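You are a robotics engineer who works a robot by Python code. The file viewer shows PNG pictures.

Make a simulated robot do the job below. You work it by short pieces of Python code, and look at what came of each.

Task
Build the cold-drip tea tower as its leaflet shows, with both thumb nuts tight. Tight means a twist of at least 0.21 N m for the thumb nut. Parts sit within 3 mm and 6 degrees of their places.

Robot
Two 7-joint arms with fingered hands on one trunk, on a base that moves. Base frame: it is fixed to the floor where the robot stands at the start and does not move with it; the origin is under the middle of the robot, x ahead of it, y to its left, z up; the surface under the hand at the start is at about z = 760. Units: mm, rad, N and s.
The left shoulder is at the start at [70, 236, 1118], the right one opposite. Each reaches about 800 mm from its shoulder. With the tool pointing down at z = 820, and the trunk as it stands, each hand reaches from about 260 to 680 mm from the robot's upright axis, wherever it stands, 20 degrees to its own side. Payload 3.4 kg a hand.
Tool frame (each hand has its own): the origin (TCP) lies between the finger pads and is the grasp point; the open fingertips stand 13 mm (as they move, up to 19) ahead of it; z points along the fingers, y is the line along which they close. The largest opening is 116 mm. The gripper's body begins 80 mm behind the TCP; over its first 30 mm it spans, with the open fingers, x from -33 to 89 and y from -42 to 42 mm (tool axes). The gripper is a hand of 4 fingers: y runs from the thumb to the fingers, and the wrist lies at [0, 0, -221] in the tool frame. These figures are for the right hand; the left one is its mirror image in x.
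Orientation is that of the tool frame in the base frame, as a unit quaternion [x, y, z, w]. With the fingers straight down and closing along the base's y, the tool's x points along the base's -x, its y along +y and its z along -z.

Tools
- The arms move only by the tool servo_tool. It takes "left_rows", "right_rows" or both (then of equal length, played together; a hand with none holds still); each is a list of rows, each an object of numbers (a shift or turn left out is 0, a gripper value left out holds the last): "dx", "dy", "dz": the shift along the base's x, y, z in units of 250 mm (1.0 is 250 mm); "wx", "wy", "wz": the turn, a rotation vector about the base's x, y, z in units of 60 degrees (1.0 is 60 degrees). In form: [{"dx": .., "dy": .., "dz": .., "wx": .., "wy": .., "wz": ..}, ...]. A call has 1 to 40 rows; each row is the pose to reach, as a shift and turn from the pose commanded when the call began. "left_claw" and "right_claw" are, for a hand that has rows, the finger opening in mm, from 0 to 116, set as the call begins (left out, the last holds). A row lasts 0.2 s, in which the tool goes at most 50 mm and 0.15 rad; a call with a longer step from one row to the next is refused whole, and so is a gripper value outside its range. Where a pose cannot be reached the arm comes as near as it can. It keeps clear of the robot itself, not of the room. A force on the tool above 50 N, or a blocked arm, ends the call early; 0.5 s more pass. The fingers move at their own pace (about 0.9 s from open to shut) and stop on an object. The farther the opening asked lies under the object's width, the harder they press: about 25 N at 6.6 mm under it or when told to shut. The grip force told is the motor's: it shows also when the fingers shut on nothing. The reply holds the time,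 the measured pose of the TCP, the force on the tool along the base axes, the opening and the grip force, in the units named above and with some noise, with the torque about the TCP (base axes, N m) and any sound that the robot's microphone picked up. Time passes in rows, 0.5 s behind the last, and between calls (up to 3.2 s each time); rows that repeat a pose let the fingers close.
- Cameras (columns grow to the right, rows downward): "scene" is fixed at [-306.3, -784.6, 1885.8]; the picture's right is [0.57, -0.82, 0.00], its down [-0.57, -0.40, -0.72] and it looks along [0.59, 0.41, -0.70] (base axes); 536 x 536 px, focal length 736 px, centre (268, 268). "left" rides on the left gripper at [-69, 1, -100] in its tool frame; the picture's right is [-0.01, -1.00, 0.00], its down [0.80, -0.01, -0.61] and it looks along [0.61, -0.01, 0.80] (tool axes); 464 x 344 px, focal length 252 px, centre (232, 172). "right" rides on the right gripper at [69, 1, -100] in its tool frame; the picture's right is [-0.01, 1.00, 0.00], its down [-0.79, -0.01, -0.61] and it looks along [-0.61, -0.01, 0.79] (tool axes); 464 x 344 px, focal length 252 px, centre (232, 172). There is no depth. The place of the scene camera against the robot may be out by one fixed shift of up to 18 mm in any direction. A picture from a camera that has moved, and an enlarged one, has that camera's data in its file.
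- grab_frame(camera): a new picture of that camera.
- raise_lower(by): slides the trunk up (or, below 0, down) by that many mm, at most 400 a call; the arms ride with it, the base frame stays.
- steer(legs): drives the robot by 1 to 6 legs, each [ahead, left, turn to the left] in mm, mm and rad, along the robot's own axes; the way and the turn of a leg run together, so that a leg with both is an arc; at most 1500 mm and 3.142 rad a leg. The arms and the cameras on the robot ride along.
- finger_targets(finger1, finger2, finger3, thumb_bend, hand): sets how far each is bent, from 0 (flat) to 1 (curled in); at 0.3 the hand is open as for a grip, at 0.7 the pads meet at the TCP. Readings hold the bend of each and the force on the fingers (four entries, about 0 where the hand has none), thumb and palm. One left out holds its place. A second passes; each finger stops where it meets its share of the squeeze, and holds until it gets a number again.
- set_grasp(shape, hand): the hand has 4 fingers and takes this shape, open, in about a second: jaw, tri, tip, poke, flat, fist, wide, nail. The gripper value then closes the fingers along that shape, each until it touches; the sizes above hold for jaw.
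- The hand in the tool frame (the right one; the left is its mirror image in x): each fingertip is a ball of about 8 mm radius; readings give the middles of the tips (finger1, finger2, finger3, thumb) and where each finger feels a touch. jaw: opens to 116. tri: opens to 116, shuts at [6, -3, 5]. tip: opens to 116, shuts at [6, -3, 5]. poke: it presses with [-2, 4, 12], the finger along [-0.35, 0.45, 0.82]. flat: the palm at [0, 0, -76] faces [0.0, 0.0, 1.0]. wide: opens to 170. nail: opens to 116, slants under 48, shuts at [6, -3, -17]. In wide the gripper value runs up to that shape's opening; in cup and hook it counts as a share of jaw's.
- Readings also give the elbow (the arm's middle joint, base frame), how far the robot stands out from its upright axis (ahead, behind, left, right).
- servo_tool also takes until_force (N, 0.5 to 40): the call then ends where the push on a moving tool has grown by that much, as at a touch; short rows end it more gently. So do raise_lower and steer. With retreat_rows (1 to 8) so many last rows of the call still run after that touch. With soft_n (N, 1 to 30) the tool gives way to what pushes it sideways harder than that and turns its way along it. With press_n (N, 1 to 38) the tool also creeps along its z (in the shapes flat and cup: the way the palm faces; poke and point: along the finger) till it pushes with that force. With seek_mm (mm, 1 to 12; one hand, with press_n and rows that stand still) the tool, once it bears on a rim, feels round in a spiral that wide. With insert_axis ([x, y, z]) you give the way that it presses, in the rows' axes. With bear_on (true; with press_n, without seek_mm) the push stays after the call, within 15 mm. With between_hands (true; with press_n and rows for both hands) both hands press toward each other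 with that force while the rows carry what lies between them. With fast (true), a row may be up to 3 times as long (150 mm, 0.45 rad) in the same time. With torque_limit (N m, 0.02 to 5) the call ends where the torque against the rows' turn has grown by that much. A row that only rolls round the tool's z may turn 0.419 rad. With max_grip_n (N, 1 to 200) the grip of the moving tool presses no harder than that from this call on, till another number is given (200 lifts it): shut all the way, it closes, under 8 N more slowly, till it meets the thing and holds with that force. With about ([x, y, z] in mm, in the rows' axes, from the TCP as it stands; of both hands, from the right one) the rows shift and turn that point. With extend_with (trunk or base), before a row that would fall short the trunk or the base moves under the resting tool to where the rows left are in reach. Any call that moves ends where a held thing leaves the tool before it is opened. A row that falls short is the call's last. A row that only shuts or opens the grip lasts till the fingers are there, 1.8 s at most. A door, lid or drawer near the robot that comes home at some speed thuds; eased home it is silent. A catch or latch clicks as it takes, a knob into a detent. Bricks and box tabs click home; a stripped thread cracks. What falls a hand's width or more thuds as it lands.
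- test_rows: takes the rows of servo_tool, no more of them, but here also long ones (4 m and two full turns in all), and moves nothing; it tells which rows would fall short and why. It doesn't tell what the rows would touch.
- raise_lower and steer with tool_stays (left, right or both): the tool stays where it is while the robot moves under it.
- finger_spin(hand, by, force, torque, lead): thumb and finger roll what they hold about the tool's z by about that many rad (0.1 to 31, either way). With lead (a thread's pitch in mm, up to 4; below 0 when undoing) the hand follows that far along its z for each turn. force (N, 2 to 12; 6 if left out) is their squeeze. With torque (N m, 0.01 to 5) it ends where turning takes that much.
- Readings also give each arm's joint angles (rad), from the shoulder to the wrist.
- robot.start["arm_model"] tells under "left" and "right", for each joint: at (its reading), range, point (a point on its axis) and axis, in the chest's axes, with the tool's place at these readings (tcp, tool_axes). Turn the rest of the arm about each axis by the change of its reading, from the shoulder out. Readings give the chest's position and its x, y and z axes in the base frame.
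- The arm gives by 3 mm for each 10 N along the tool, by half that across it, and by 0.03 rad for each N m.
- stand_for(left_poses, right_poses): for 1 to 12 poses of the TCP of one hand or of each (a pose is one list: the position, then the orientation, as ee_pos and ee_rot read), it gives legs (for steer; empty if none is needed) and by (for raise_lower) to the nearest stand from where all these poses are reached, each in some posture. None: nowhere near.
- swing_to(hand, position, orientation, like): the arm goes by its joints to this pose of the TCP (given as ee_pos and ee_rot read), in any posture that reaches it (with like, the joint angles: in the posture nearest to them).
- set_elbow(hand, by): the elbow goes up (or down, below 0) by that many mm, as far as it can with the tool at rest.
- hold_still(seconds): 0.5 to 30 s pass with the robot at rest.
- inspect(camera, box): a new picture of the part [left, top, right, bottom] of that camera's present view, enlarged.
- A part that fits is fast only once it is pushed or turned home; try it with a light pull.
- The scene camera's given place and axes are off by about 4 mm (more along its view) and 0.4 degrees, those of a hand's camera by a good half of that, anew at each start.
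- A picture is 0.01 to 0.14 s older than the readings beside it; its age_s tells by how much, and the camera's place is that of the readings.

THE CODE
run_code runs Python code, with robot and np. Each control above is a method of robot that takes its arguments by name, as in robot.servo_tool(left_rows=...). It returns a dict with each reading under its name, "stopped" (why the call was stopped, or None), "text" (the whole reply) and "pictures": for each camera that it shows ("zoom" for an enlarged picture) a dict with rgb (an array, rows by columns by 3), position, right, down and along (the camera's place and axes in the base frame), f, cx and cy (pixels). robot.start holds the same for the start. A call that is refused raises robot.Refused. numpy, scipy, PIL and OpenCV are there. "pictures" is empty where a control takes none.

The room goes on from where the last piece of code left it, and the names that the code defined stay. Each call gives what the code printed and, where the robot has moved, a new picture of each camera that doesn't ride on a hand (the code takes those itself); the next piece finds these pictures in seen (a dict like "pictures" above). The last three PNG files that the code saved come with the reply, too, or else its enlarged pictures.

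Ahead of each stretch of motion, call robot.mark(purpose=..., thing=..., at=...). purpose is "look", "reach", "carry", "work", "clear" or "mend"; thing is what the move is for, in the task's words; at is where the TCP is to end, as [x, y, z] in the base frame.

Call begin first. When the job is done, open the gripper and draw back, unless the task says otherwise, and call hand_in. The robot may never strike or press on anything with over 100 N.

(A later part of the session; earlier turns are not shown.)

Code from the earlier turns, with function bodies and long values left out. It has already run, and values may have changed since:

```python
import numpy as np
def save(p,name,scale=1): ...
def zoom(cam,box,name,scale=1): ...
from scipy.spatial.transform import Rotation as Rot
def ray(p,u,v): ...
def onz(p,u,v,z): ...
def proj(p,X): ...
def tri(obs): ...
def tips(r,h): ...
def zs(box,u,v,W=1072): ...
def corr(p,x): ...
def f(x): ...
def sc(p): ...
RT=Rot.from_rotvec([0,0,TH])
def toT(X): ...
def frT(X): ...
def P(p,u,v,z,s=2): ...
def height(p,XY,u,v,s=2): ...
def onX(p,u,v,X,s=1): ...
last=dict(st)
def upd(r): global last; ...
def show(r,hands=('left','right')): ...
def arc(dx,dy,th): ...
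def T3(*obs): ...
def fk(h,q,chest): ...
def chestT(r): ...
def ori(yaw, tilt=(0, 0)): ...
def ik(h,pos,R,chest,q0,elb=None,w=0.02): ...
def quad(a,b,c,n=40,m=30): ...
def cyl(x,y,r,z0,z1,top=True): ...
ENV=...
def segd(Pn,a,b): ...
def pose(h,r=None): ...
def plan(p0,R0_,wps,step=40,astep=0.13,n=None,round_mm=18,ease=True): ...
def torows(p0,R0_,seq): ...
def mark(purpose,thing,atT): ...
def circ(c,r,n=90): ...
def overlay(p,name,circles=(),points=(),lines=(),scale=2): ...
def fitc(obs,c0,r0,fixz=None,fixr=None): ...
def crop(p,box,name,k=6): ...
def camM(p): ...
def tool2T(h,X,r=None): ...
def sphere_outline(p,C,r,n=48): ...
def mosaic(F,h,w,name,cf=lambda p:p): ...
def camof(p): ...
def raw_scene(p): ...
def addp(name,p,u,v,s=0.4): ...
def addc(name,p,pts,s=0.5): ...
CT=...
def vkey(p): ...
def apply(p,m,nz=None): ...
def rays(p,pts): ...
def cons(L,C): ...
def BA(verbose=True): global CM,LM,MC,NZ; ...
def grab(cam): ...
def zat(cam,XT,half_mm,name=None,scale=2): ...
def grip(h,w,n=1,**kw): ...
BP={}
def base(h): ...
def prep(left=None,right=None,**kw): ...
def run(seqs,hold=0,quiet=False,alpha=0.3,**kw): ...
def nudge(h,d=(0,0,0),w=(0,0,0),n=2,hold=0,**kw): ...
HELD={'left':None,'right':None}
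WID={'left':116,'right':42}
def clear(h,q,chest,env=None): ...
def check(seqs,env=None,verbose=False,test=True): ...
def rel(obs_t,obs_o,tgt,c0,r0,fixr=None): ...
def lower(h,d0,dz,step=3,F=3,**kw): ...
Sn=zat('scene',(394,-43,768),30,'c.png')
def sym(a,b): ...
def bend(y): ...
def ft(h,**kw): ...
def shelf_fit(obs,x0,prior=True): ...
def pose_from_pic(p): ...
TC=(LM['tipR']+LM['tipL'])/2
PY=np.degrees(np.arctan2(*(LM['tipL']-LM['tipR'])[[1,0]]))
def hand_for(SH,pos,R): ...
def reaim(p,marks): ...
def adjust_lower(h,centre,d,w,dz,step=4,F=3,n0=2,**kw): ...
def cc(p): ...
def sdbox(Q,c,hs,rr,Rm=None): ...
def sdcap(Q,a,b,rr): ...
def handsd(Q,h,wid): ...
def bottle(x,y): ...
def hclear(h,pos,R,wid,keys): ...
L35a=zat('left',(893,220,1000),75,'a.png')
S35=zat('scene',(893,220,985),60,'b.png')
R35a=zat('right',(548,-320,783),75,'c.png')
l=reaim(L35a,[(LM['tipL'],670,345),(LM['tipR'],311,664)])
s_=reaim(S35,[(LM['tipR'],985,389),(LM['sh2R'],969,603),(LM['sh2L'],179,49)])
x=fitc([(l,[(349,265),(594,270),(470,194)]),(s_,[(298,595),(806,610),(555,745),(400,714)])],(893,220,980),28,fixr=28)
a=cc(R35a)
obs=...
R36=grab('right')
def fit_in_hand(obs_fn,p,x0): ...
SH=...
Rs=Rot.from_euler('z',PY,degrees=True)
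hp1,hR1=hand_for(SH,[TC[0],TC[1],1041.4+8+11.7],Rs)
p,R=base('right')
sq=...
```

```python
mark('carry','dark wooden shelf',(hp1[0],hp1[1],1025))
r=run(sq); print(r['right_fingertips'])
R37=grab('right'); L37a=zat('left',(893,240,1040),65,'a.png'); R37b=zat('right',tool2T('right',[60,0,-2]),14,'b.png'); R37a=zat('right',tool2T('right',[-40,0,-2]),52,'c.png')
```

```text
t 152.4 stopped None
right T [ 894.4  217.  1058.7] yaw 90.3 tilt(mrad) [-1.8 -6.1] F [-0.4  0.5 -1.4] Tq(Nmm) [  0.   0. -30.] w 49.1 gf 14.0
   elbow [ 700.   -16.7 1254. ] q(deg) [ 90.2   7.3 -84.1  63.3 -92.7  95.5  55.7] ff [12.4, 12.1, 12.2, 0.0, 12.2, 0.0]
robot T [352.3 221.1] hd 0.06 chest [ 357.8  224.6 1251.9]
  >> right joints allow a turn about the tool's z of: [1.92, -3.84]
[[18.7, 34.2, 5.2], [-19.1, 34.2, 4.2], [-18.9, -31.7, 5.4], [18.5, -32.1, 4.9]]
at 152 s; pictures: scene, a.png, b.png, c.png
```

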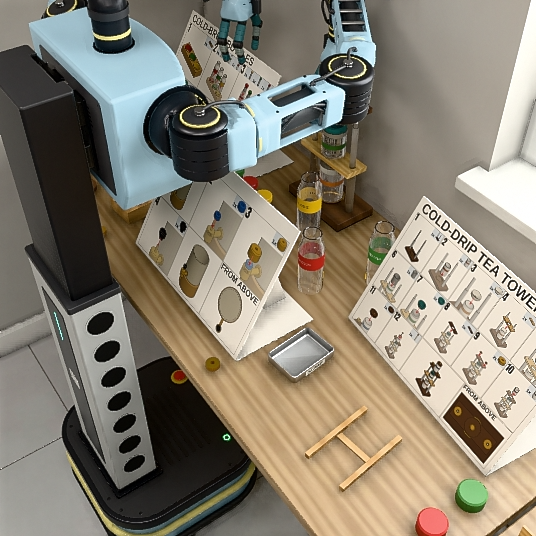

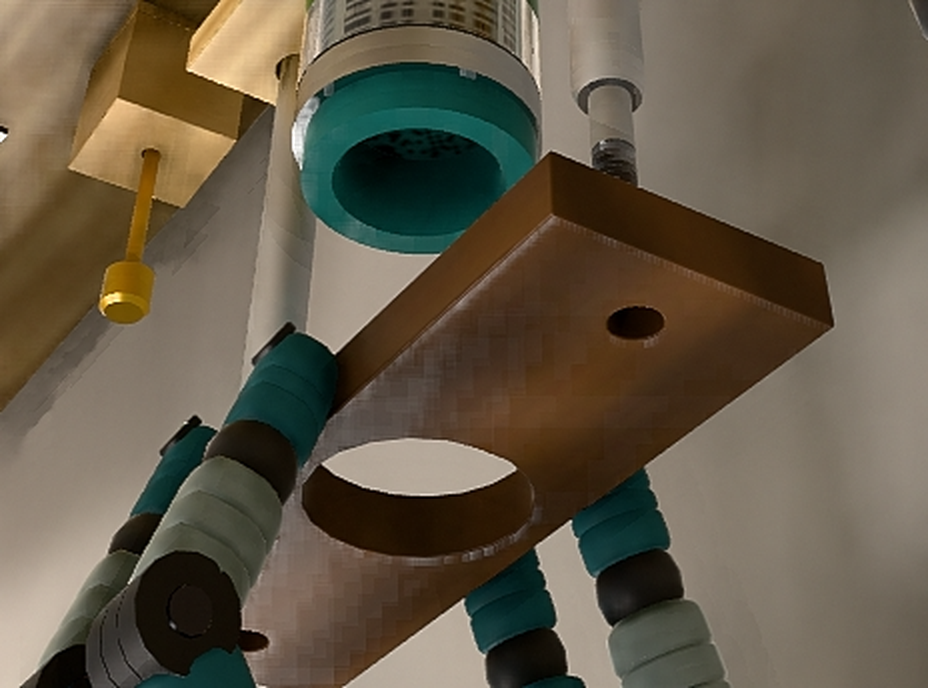

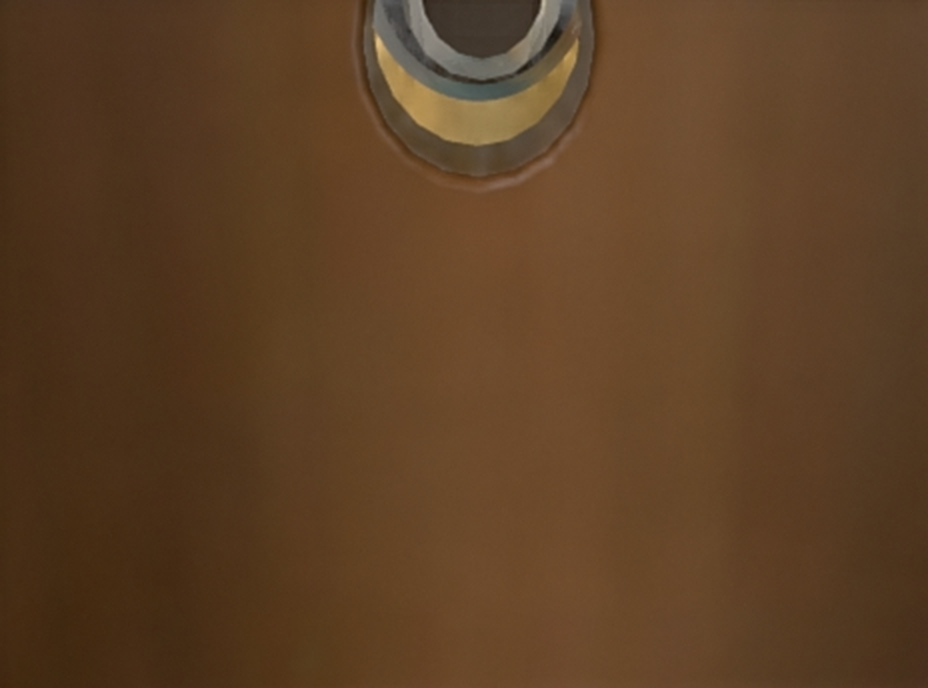

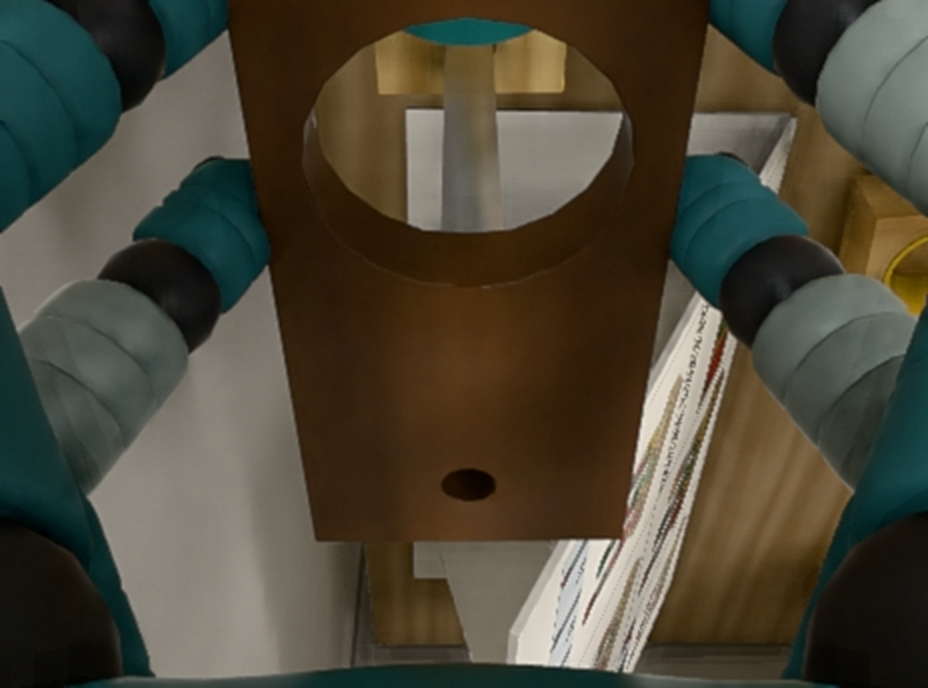

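```python
a,b=cc(R37a),cc(R37b)
obsR=[('p',a,(316,541),(84.4,-27.9)),('p',a,(622,538),(84.4,27.9)),('p',a,(468,485),(68,0)),('c',a,[(303,150),(468,17),(634,148),(470,288)],(0,21.3)),('e',a,[(227,0),(280,300)],-27.9),('e',a,[(711,0),(660,300)],27.9),
      ('c',b,[(363,30),(481,177),(595,30),(410,143),(555,140)],(-68,4.66))]
sp,sR=shelf_fit(obsR,[893,221,1061,90,0,0])
hRr=sp+sR.apply([-68,0,0]); hLl=sp+sR.apply([68,0,0])
xt=fitc([(b,[(425,10),(486,56),(541,5),(450,43),(520,42)])],(893,153,1041.4),3,fixz=1041.4)
xh=fitc([(b,[(363,30),(481,177),(595,30),(410,143),(555,140)])],(893,153,1061),4.66,fixz=hRr[2])
xb=fitc([(b,[(374,35),(479,146),(580,40),(420,120),(540,120)])],(893,153,1050),4.66,fixz=hRr[2]-11.7)
print('near hole - stud',xh[:2]-xt[:2],xb[:2]-xt[:2])
def onY(p,u,v,Y):
    o,d=ray(p,u/2,v/2); o=toT(o); d=toT(d); return o+d*(Y-o[1])/d[1]
Yp=xt[1]+135.7
print('left post seen',onY(a,469,50,Yp),onY(a,470.5,228,Yp),'far hole',hLl,'stud R',xt)
l=reaim(L37a,[(LM['sh2L'],610,97)])
obsL=[('p',l,(553,215),(84.4,27.9)),('p',l,(834,325),(84.4,-27.9)),('p',l,(636,323),(68,0)),('c',l,[(301,495),(415,438),(535,500),(420,557)],(0,21.3)),('c',l,[(268,641),(248,631),(248,651)],(-68,4.66)),('e',l,[(350,683),(470,595)],-27.9)]
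p2,R2_=shelf_fit(obsL,[893,221,1061,90,0,0]); print((p2+R2_.apply([68,0,0])-LM['tipL']).round(1),(p2+R2_.apply([-68,0,0])-LM['tipR']).round(1))
print('far hole by left ray at right z',P(l,636,323,hLl[2])-LM['tipL'])
```

```text
shelf [894.14, 222.48, 1060.44, 90.12, 4.75, -5.33] rms 0.23 max 0.69
circle [894.1, 153.08, 1041.4, 2.92] rms 0.03
circle [894.35, 154.24, 1060.11, 4.66] rms 0.06
circle [894.36, 154.31, 1048.41, 4.65] rms 0.05
near hole - stud [0.2 1.2] [0.3 1.2]
left post seen [893.1 288.8 914.9] [893.3 288.8 994.8] far hole [ 894.   290.5 1060.8] stud R [ 894.1  153.1 1041.4    2.9]
reaim [[-0.1, -1.0, 0.9]]
shelf [893.47, 221.9, 1061.78, 89.95, -4.94, 3.74] rms 0.20 max 0.43
[ 1.   1.3 20.1] [-0.2  1.  20.7]
far hole by left ray at right z [ 1.8  0.2 19.4]
at 152 s; pictures: none, as the robot has not moved
```

```python
r=nudge('right',(-0.4,-1.0,-4.5),(0,0,3),n=2)
R38b=zat('right',tool2T('right',[60,0,-2]),14,'b.png'); R38a=zat('right',tool2T('right',[-40,0,-2]),52,'c.png'); L38a=zat('left',(893,260,1040),45,'a.png')
```

```text
t 153.2 stopped None
right T [ 893.8  214.2 1056.6] yaw 90.9 tilt(mrad) [-4.5 -6.6] F [0.6 0.  0.3] Tq(Nmm) [-9.4 -3.5 10. ] w 49.1 gf 13.6
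   elbow [ 699.   -19.2 1257.5] q(deg) [ 89.8   7.6 -84.2  63.9 -92.9  95.3  55.3] ff [12.5, 12.0, 12.2, 0.0, 12.1, 0.0]
robot T [352.3 221.1] hd 0.06 chest [ 357.9  224.7 1251.9]
  >> right joints allow a turn about the tool's z of: [2.094, -3.84]
at 153 s; pictures: scene, b.png, c.png, a.png
```

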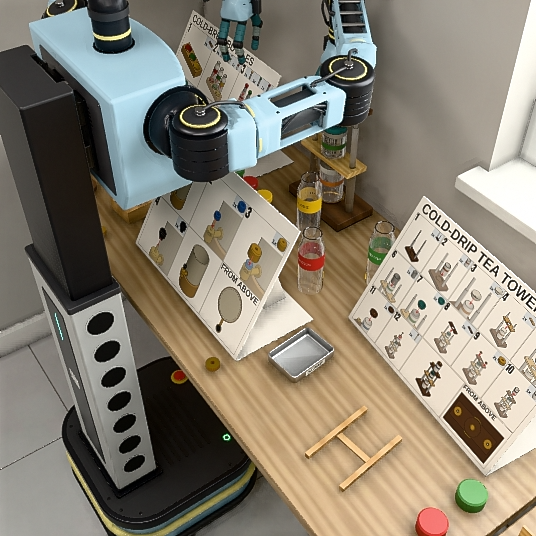

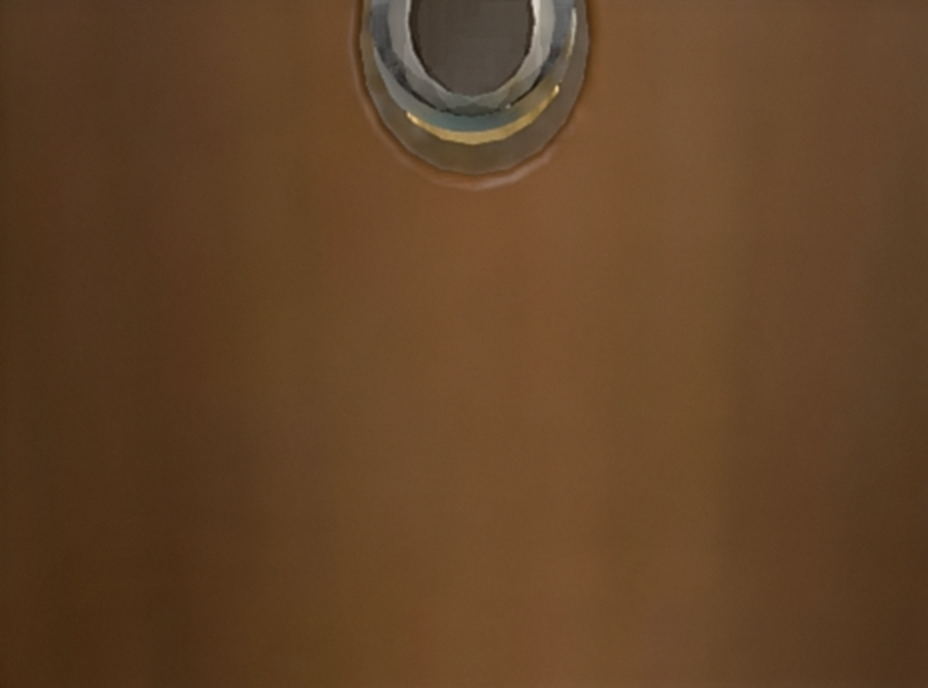

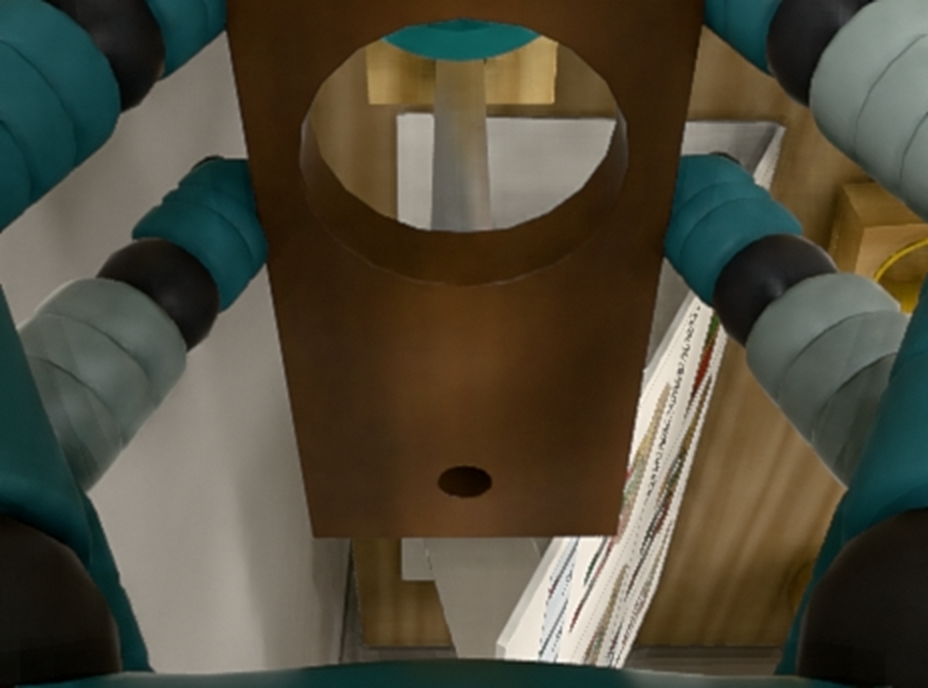

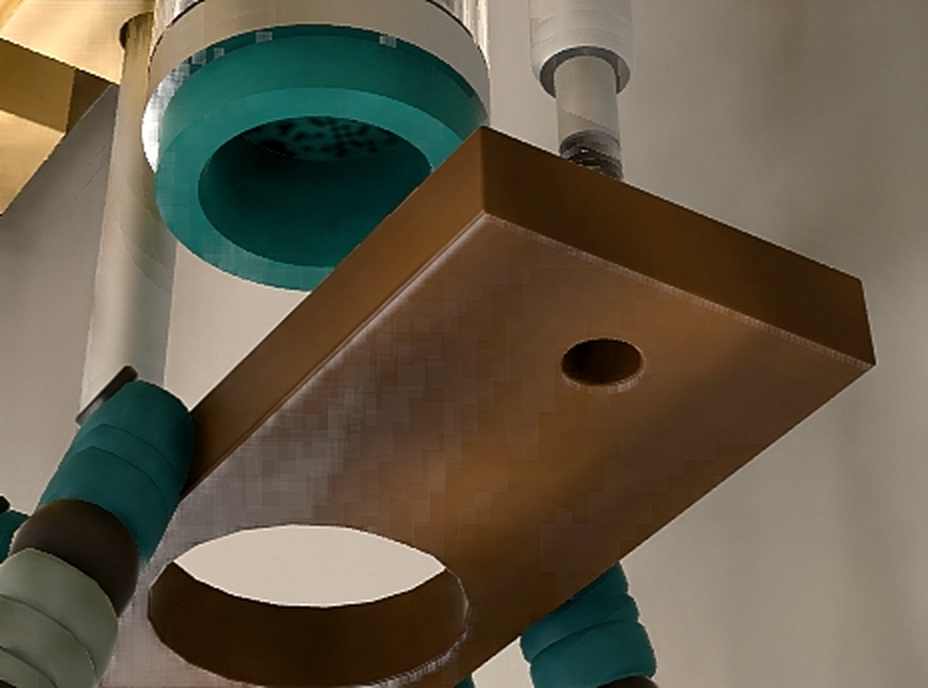

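```python
a,b=cc(R38a),cc(R38b)
nh=[(360,30),(476,174),(590,30),(405,141),(550,138)]
obsR=[('p',a,(314,537),(84.4,-27.9)),('p',a,(616,535),(84.4,27.9)),('p',a,(465,481),(68,0)),('c',a,[(301,150),(464,17),(628,148),(466,286)],(0,21.3)),('e',a,[(225,0),(278,300)],-27.9),('e',a,[(705,0),(655,300)],27.9),('c',b,nh,(-68,4.66))]
sp,sR=shelf_fit(obsR,[893,221,1058,90,0,0]); hRr=sp+sR.apply([-68,0,0]); hLl=sp+sR.apply([68,0,0])
xt=fitc([(b,[(408,20),(471,97),(534,20),(430,74),(515,72)])],(893,153,1041.4),3,fixz=1041.4); xh=fitc([(b,nh)],(893,153,1061),4.66,fixz=hRr[2])
print('near hole - stud',xh[:2]-xt[:2]); Yp=xt[1]+135.7
print('left post seen',onY(a,460,65,Yp),onY(a,462,228,Yp),'far hole',hLl)
l=reaim(L38a,[(LM['sh2L'],585,72)]); print('far hole by left ray',P(l,602,362,hLl[2])-LM['tipL'],P(l,602,362,hLl[2]+1)-LM['tipL'])
```

```text
shelf [893.46, 220.16, 1057.46, 90.67, 4.77, -0.59] rms 0.23 max 0.63
circle [894.41, 152.14, 1041.4, 2.93] rms 0.05
circle [894.32, 151.91, 1057.13, 4.67] rms 0.04
near hole - stud [-0.1 -0.2]
left post seen [893.1 287.8 917.7] [892.9 287.8 990.5] far hole [ 892.7  288.2 1057.8]
reaim [[-0.1, -1.1, 1.0]]
far hole by left ray [-0.2 -0.6 16.4] [-1.2  0.6 17.4]
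at 153 s; pictures: none, as the robot has not moved
```

```python
r=lower('right',(0,0),35,step=2.5,F=3)
L39a=zat('left',(893,235,1025),65,'a.png'); R39b=zat('right',tool2T('right',[60,0,-2]),14,'b.png'); R39a=zat('right',tool2T('right',[-60,0,-2]),35,'c.png')
```

```text
t 156.6 stopped stopped in row 14 (right hand): the force on the tool changed by as much as was asked; the commanded pose now lies on the row's line, as far along as the tool got
right T [ 894.5  214.2 1024.8] yaw 90.9 tilt(mrad) [-4.5 -6.6] F [-0.9  0.5  0.7] Tq(Nmm) [-19.8  24.6 -10. ] w 49.1 gf 14.0
   elbow [ 699.7  -22.4 1238.7] q(deg) [ 87.    7.9 -85.9  64.1 -94.4  92.3  55.3] ff [12.6, 12.6, 12.7, 0.1, 12.3, 0.0]
robot T [352.3 221.1] hd 0.06 chest [ 357.9  224.8 1251.8]
  >> right joints allow a turn about the tool's z of: [2.094, -3.84]
  >> stopped in row 14 (right hand): the force on the tool changed by as much as was asked; the commanded pose now lies on the row's line, as far along as the tool got
at 157 s; pictures: scene, a.png, b.png, c.png
```

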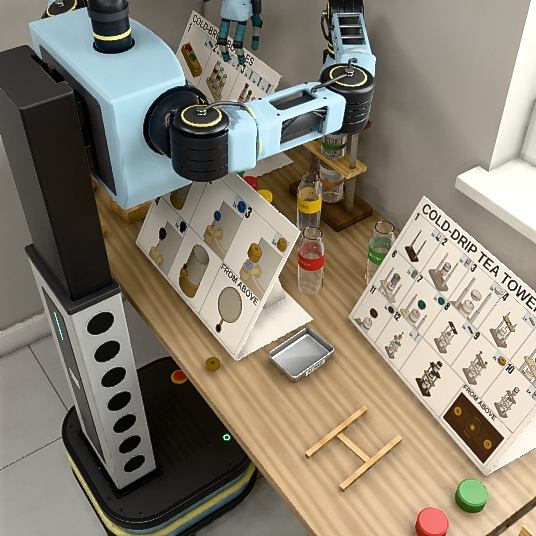

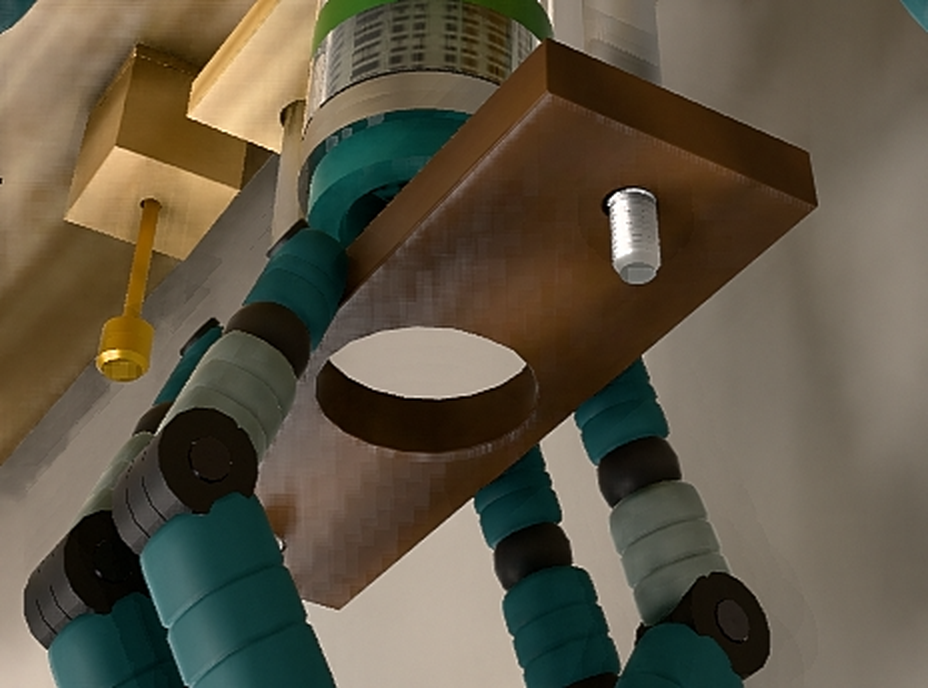

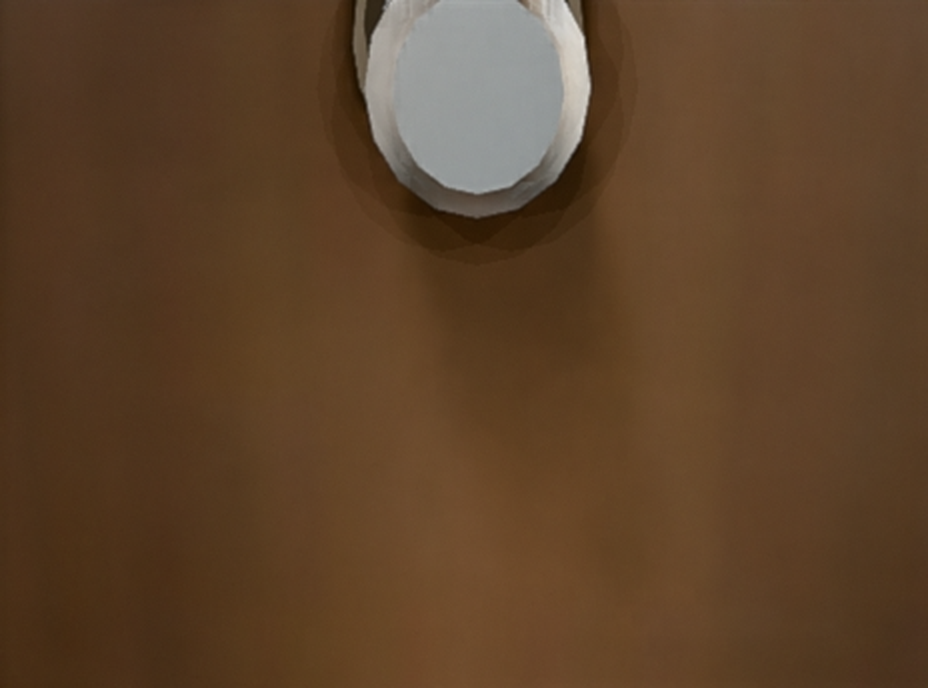

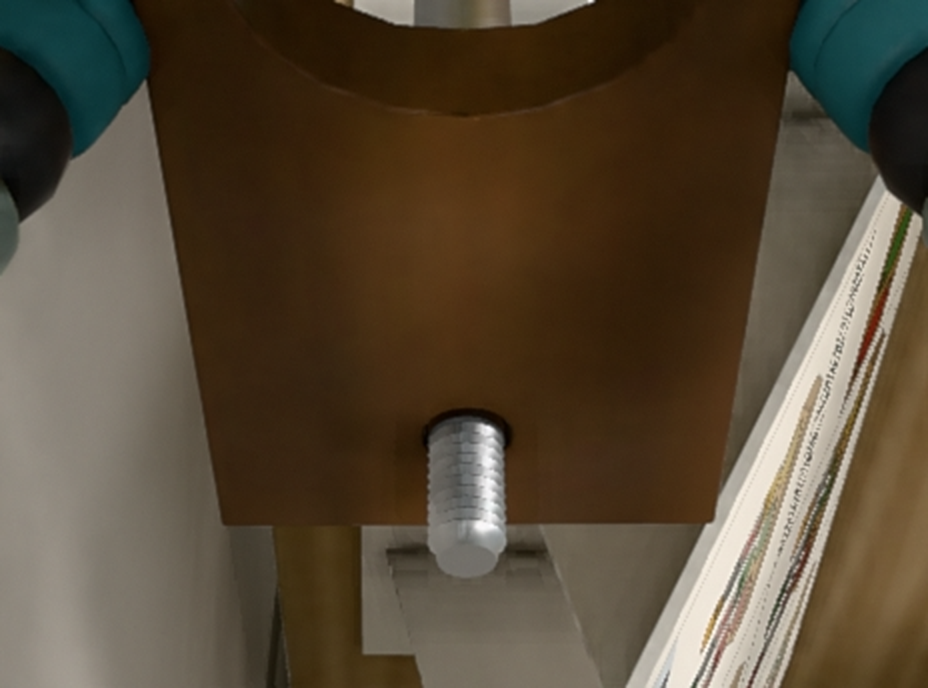

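```python
p,R=base('right'); HELD['right']=None; WID['right']=68
mark('clear','dark wooden shelf',(p[0]-15,p[1]-40,1090))
s=[(p,R),(p,R)]+plan(p,R,[((p[0],p[1],1075),None),((p[0]-15,p[1]-40,1092),ori(80))],step=36,round_mm=10)
r=run({'right':s},right_claw=68)
L40a=zat('left',(893,225,1020),80,'a.png'); R40a=zat('right',(893,235,1027),70,'b.png'); Sn1=zat('scene',(384,444,768),30,'c.png')
for bx in (170,140,110):
    ch=(np.array([bx+3.,222,1250]),np.eye(3)); print('---',bx)
    for n,h,pos,yaw in [('nut2','right',(396,-41,773),10),('nut2 up','right',(440,-50,900),10),('over','right',(520,-40,1070),40),('nut1','left',(382,444,773),170),('up','left',(440,444,900),150)]:
        q0=np.radians([50,90,-110,125,-120,50,130])
        q,e,pts=ik(h,np.array(pos,float),ori(yaw),ch,q0); print(n,'err %.1f'%e,np.degrees(q).round(),pts[3].round(),clear(h,q,ch)[:2])
```

```text
t 159.2 stopped None
right T [ 878.9  175.8 1092.5] yaw 79.7 tilt(mrad) [2.1 8.7] F [-0.2 -0.5 -0.7] Tq(Nmm) [-12.9   5.9 -60. ] w 68.1 gf 0.1
   elbow [ 690.2  -67.  1265.9] q(deg) [ 92.2  17.4 -81.5  75.5 -90.2  98.8  68.6] ff [0.0, 0.0, 0.0, 0.1, 0.0, 0.0]
robot T [352.3 221.1] hd 0.06 chest [ 357.7  224.6 1251.9]
  >> right joints allow a turn about the tool's z of: [1.745, -4.189]
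--- 170
nut2 err 0.0 [  48.   74. -107.  129. -143.   58.  153.] [ 309. -270. 1176.] [(18, 'f-19-1', 'urnleaf'), (23, 'f-191', 'urnleaf')]
nut2 up err 0.0 [  64.   87.  -97.  143. -118.   72.  141.] [ 278. -285. 1228.] [(43, 'f-19-1', 'urnleaf'), (47, 'f-191', 'urnleaf')]
over err 0.0 [ 88.  77. -79. 133. -84.  97. 106.] [ 329. -274. 1253.] [(42, 'f-19-1', 'urnleaf'), (67, 'f19-1', 'urnleaf')]
nut1 err 0.0 [  45.   67. -107.  131. -147.   64.  161.] [ 327.  700. 1151.] [(52, 'f191', 'urnleaf'), (58, 'kn191', 'urnleaf')]
up err 0.0 [  66.   75.  -99.  143. -120.   77.  133.] [ 329.  715. 1206.] [(69, 'f191', 'urnleaf'), (88, 'kn191', 'urnleaf')]
--- 140
nut2 err 0.0 [  50.   72. -106.  125. -137.   58.  150.] [ 292. -265. 1173.] [(18, 'f-19-1', 'urnleaf'), (23, 'f-191', 'urnleaf')]
nut2 up err 0.0 [  66.   82.  -96.  137. -114.   73.  139.] [ 268. -281. 1222.] [(43, 'f-19-1', 'urnleaf'), (47, 'f-191', 'urnleaf')]
over err 0.0 [ 89.  73. -81. 126. -85.  97. 104.] [ 319. -266. 1253.] [(42, 'f-19-1', 'urnleaf'), (67, 'f19-1', 'urnleaf')]
nut1 err 0.0 [  48.   65. -105.  127. -141.   63.  158.] [ 309.  695. 1151.] [(52, 'f191', 'urnleaf'), (58, 'kn191', 'urnleaf')]
up err 0.0 [  68.   72.  -98.  137. -116.   76.  130.] [ 314.  709. 1205.] [(69, 'f191', 'urnleaf'), (88, 'kn191', 'urnleaf')]
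--- 110
nut2 err 0.0 [  53.   69. -104.  121. -132.   58.  146.] [ 275. -259. 1170.] [(18, 'f-19-1', 'urnleaf'), (23, 'f-191', 'urnleaf')]
nut2 up err 0.0 [  68.   78.  -95.  131. -111.   74.  136.] [ 258. -275. 1217.] [(43, 'f-19-1', 'urnleaf'), (47, 'f-191', 'urnleaf')]
over err 0.0 [ 90.  68. -82. 119. -86.  97. 101.] [ 309. -257. 1254.] [(42, 'f-19-1', 'urnleaf'), (67, 'f19-1', 'urnleaf')]
nut1 err 0.0 [  51.   63. -104.  123. -136.   63.  154.] [ 292.  689. 1151.] [(52, 'f191', 'urnleaf'), (58, 'kn191', 'urnleaf')]
up err 0.0 [  70.   68.  -97.  131. -113.   76.  127.] [ 300.  702. 1204.] [(69, 'f191', 'urnleaf'), (88, 'kn191', 'urnleaf')]
at 159 s; pictures: scene, a.png, b.png, c.png
```

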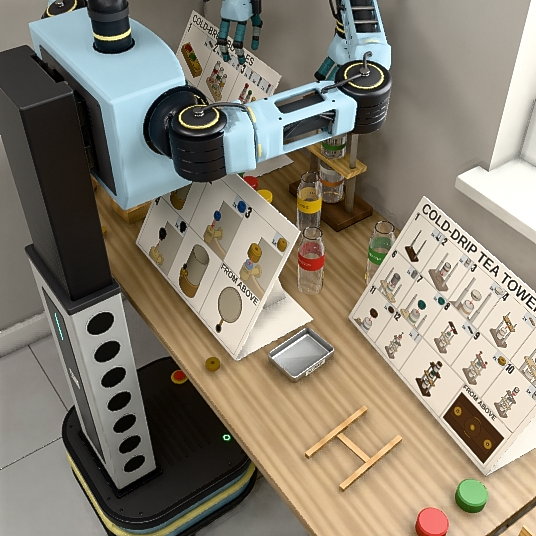

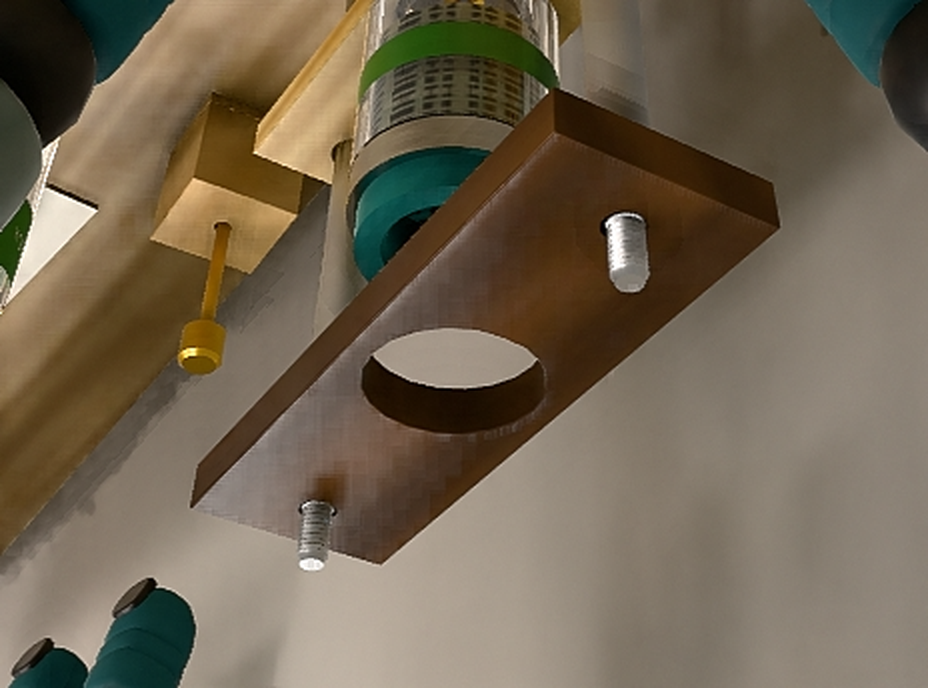

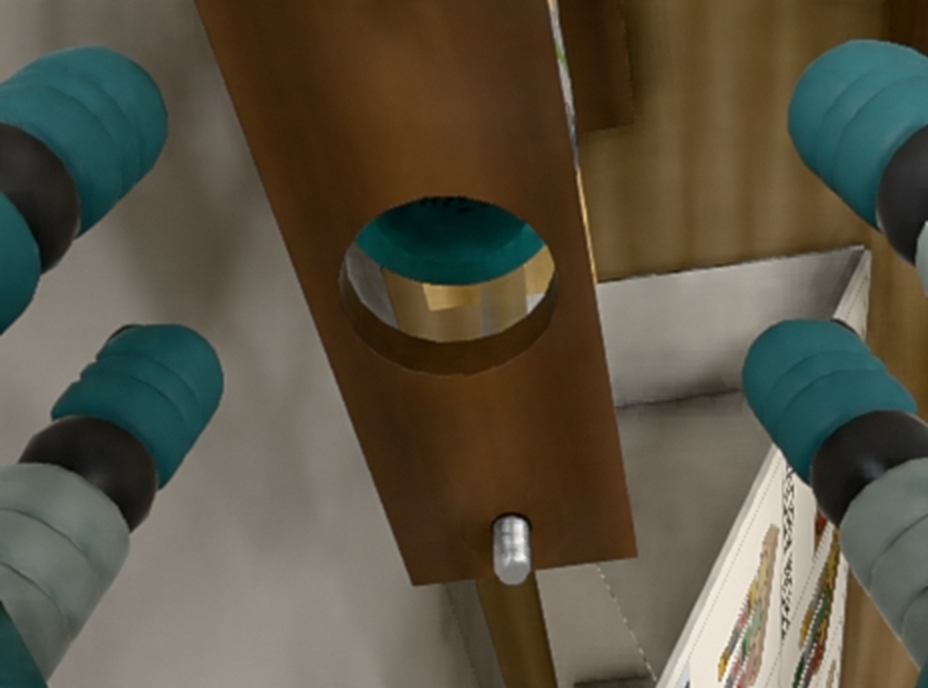

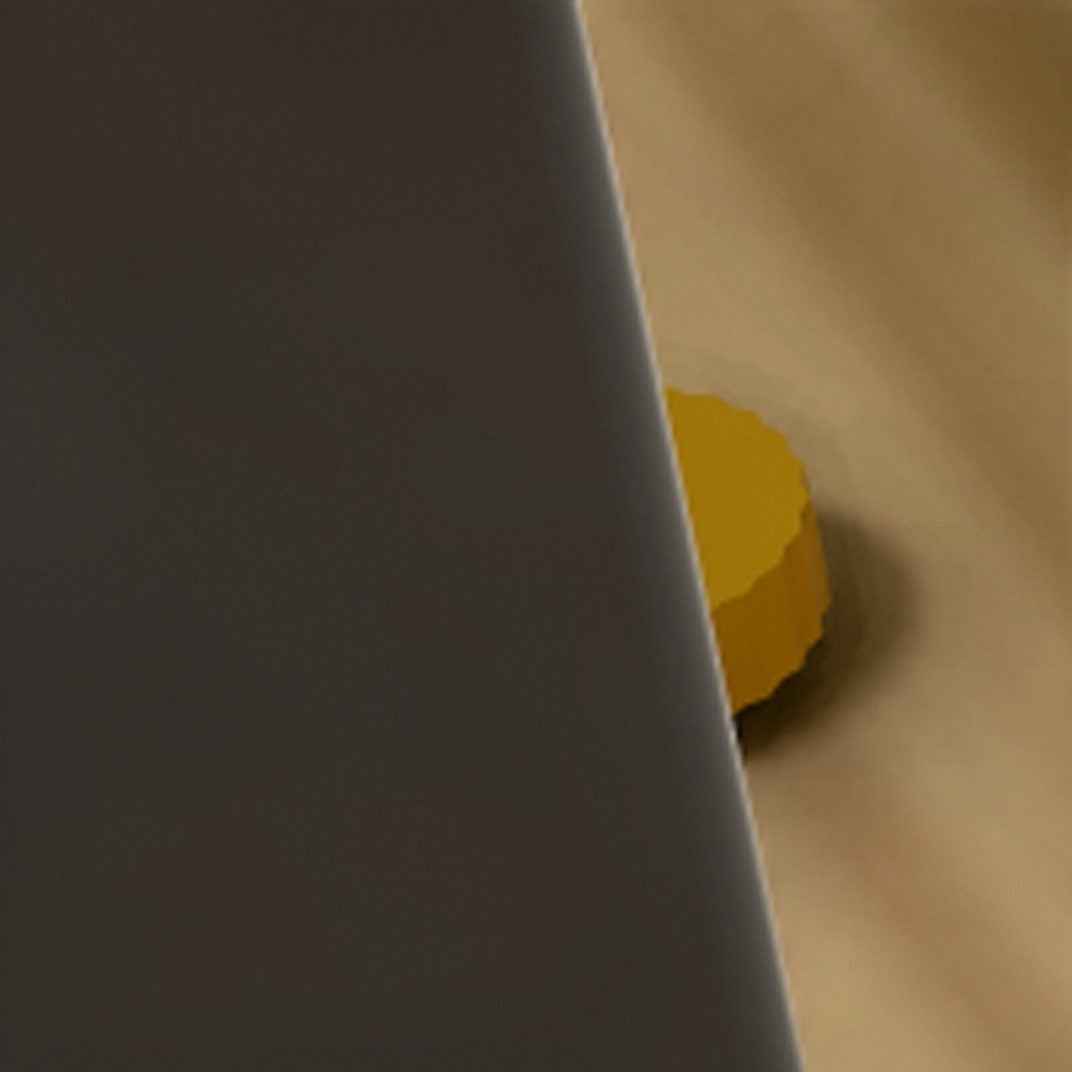

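```python
mark('reach','thumb nuts',(396,-41,773))
r=upd(robot.steer(legs=[[-200,0,0]])); BP.clear(); show(r)
for h in ('right','left'):
    r=upd(robot.set_grasp(shape='tip',hand=h)); print(h,r[h+'_shape'],r[h+'_grip_width'],r[h+'_fingertips'],r[h+'_bend'])
R41=grab('right'); L41=grab('left'); save(R41,'r.png',2); save(L41,'l.png',2)
Sn1=zat('scene',(384,444,768),30,'c.png')
```

```text
t 161.6 stopped None
left T [ 581.1  422.1 1116.6] yaw 122.3 tilt(mrad) [-0.6 -1.9] F [ 0.7 -0.4 -0.9] Tq(Nmm) [  1.1 -31.6 -30. ] w 52.4 gf 0.1
   elbow [ 401.   664.5 1301.3] q(deg) [106.3  54.5 -92.7 113.5 -77.1  95.8  91.5] ff [0.1, 0.0, 0.1, 0.1, 0.1, 0.0]
right T [ 682.4  176.4 1090.8] yaw 79.9 tilt(mrad) [-2.   6.9] F [-0.4 -0.8  0. ] Tq(Nmm) [ 15.3  16.3 -10. ] w 68.1 gf 0.0
   elbow [ 496.7  -64.  1266.1] q(deg) [ 92.2  17.4 -81.6  75.4 -90.2  98.9  68.5] ff [0.0, 0.0, 0.1, 0.1, 0.1, 0.0]
robot T [151.5 220.2] hd 0.46 chest [ 159.9  224.  1251. ]
right tip 114.8 [[18.8, 64.7, 5.1], [-19.3, 64.7, 5.6], [-18.8, -65.3, 5.2], [19.1, -65.9, 5.1]] [0.31, 0.31, 0.31, 0.3]
left tip 115.5 [[-19.5, 65.3, 5.4], [19.6, 65.2, 5.0], [19.3, -64.9, 4.7], [-18.5, -65.3, 4.8]] [0.31, 0.31, 0.31, 0.26]
at 163 s; pictures: scene, r.png, l.png, c.png
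```

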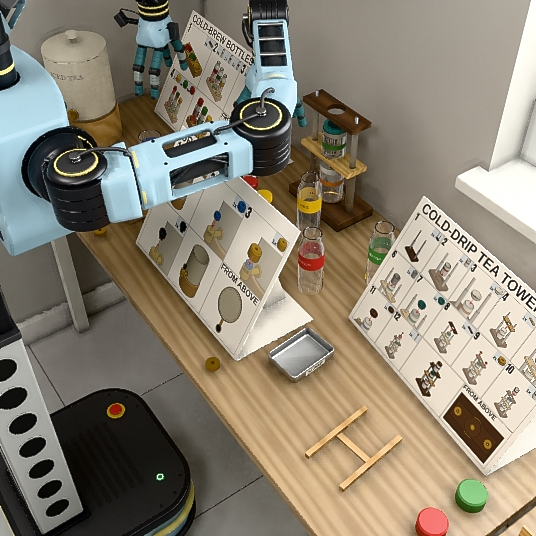

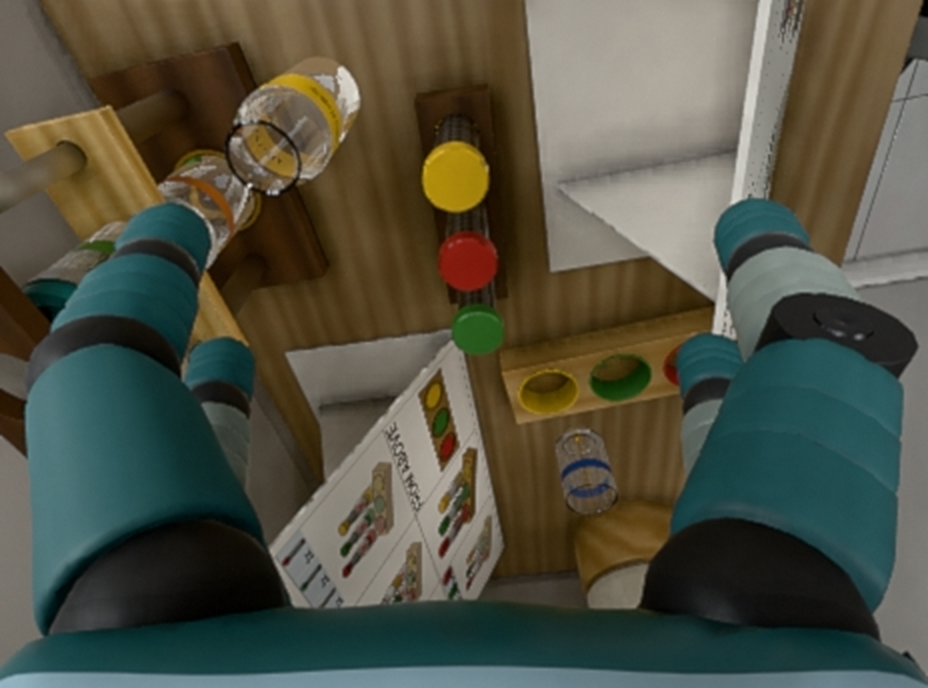

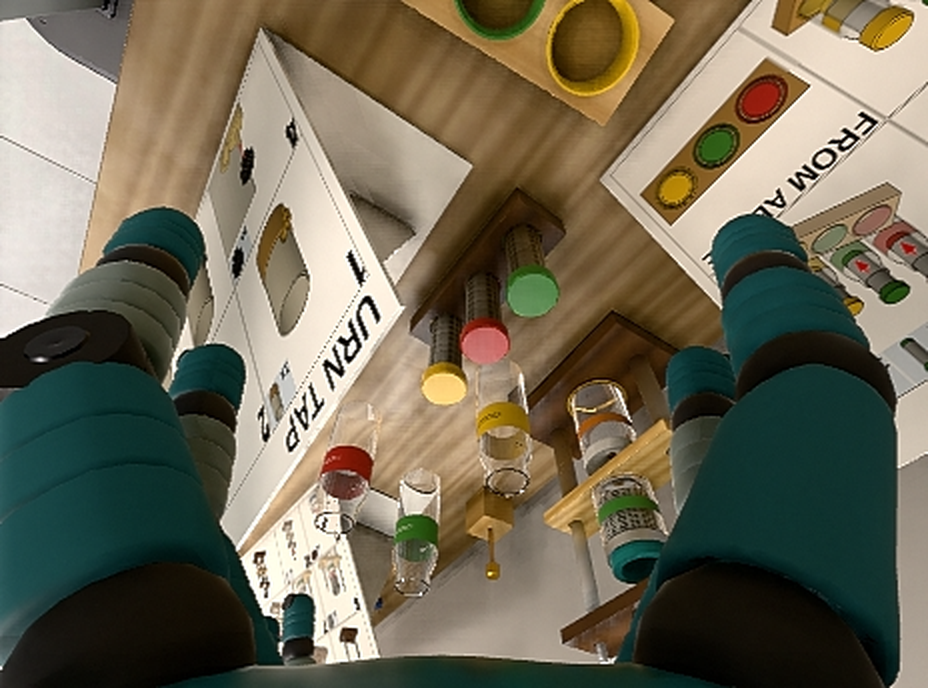

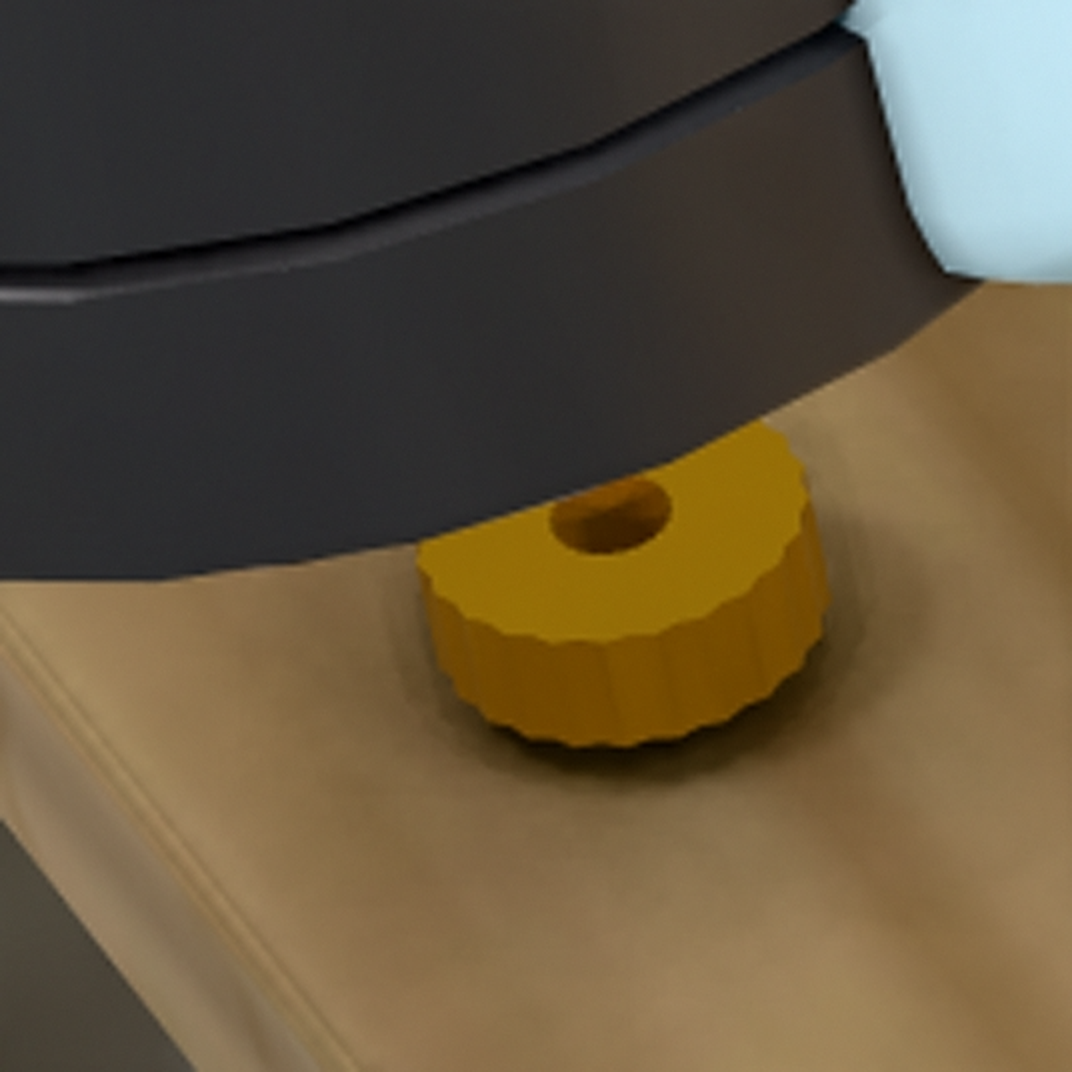

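```python
n1=P(cc(Sn1),610,514,771); n2=np.array([396.6,-40.8,771]); print(n1,P(cc(Sn),590,489,771))
WID['left']=WID['right']=116
ENV['rack']=np.r_[quad((445,465,800),(630,480,800),(440,525,800),20,8)]
RN=ori(5); LN=ori(175)
tr=n2-RN.apply([6,-3,0]); tl=n1-LN.apply([-6,-3,0]); print(tr,tl)
sq=prep(right=[((570,50,1090),ori(45)),((480,-30,1040),ori(15)),((tr[0]+5,tr[1],880),RN),((tr[0],tr[1],818),None)],
        left=[((520,440,1090),ori(140)),((430,450,950),ori(168)),((tl[0],tl[1],870),LN),((tl[0],tl[1],818),None)],step=42,round_mm=16)
check(sq)
```

```text
[388.3 445.4 771. ] [396.8 -40.7 771. ]
[402.3 -37.3 771. ] [394.  441.9 771. ]
left 17 rows; min clear [((17, 'f19-1', 'rack'), 16, np.float64(0.0)), ((22, 'f19-1', 'rack'), 15, np.float64(0.0)), ((36, 'f19-1', 'rack'), 14, np.float64(0.0))] max err 14.1 end q [ -31.   29.  -14.  136. -164.   97.  114.] elbow [ 125.  585. 1030.]
right 17 rows; min clear [((32, 'f-19-1', 'urnleaf'), 7, np.float64(0.0)), ((37, 'f-19-1', 'urnleaf'), 6, np.float64(0.0)), ((37, 'f-191', 'urnleaf'), 16, np.float64(0.0))] max err 8.1 end q [  93.   71. -147.  135. -134.   55.  164.] elbow [ 336. -264. 1232.]
test: ['left hand would fall short: row 10, 11, 12, 13, 14 (row 10: joint 4 at its end (1 is at the shoulder); short by 27.0 mm and 0.07 rad; another posture of the arm reaches the last pose; with extend_with the robot looks for a place from which the rows are in reach)', 'right hand would fall short: row 12, 13, 14 (row 12: joint 4 at its end (1 is at the shoulder); short by 20.0 mm and 0.017 rad; another posture of the arm reaches the last pose; with extend_with the robot looks for a place from which the rows are in reach)']
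at 163 s; pictures: scene
```

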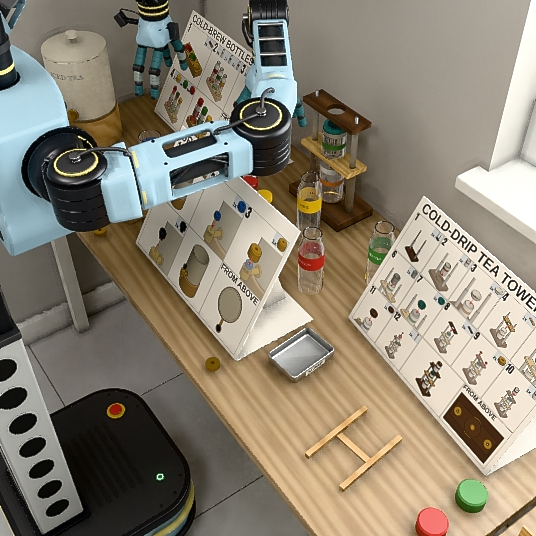

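```python
show(last)
from PIL import Image
s=grab('scene'); save(s,'a.png',2)
l=grab('left'); r_=grab('right')
Image.fromarray(np.hstack([l['rgb'],r_['rgb']])).resize((464*2*2//1,344*2),Image.BICUBIC).save('b.png')
print(list(ENV.keys()))
print(robot.start['arm_model']['right'])
```

```text
t 163.4 stopped None
left T [ 580.9  421.4 1117.8] yaw 122.3 tilt(mrad) [ 0. -0.] F [0.3 1.4 1. ] Tq(Nmm) [  9.4   3.5 -10. ] w 115.5 gf 0.0
   elbow [ 401.   664.5 1301.3] q(deg) [106.3  54.5 -92.7 113.6 -77.1  95.8  91.5] ff [0.0, 0.0, 0.0, 0.0, 0.0, 0.0]
right T [ 680.4  176.  1091. ] yaw 79.9 tilt(mrad) [-2.   6.9] F [0.1 0.4 0.3] Tq(Nmm) [-4.6 41.  30. ] w 115.5 gf 0.0
   elbow [ 495.   -64.9 1266.2] q(deg) [ 92.2  17.4 -81.6  75.4 -90.2  98.9  68.5] ff [0.0, 0.0, 0.0, 0.1, 0.0, 0.0]
robot T [151.5 220.2] hd 0.46 chest [ 159.2  223.3 1250.8]
['urnleaf', 'towerleaf', 'bottleleaf', 'wall', 'sill', 'red', 'gbottle', 'yellow', 'infusers', 'posts', 'urn', 'lshelf', 'needle', 'fin', 'rack']
{'at': [1.40482, 0.90757, -0.97162, 2.16892, -1.38597, 2.0101, 2.84279], 'range': [[-1.15192, 2.96706], [-0.40143, 2.56563], [-2.56563, 2.56563], [0.03491, 2.51327], [-2.86234, 2.86234], [-2.00713, 2.00713], [-3.00197, 3.00197]], 'point': [[66.9, -168.8, 0.3], [66.9, -235.7, 0.4], [116.8, -300.4, -7.8], [254.1, -436.7, -14.0], [306.0, -363.2, 32.5], [360.5, -184.9, 120.9], [360.9, -184.8, 65.9]], 'axis': [[0.0, -1.0, 0.0003], [-0.1626, -0.0003, -0.9867], [0.6075, -0.788, -0.0998], [-0.3042, -0.3469, 0.8872], [0.2642, 0.8641, 0.4284], [-0.9555, 0.2948, -0.0052], [0.006, 0.0018, -1.0]], 'slides': [False, False, False, False, False, False, False], 'tcp': [361.9, -184.5, -100.5], 'tool_axes': [[-1.0, 0.0004, -0.006], [0.0004, 1.0, 0.0018], [0.006, 0.0018, -1.0]]}
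at 163 s; pictures: a.png, b.png
```

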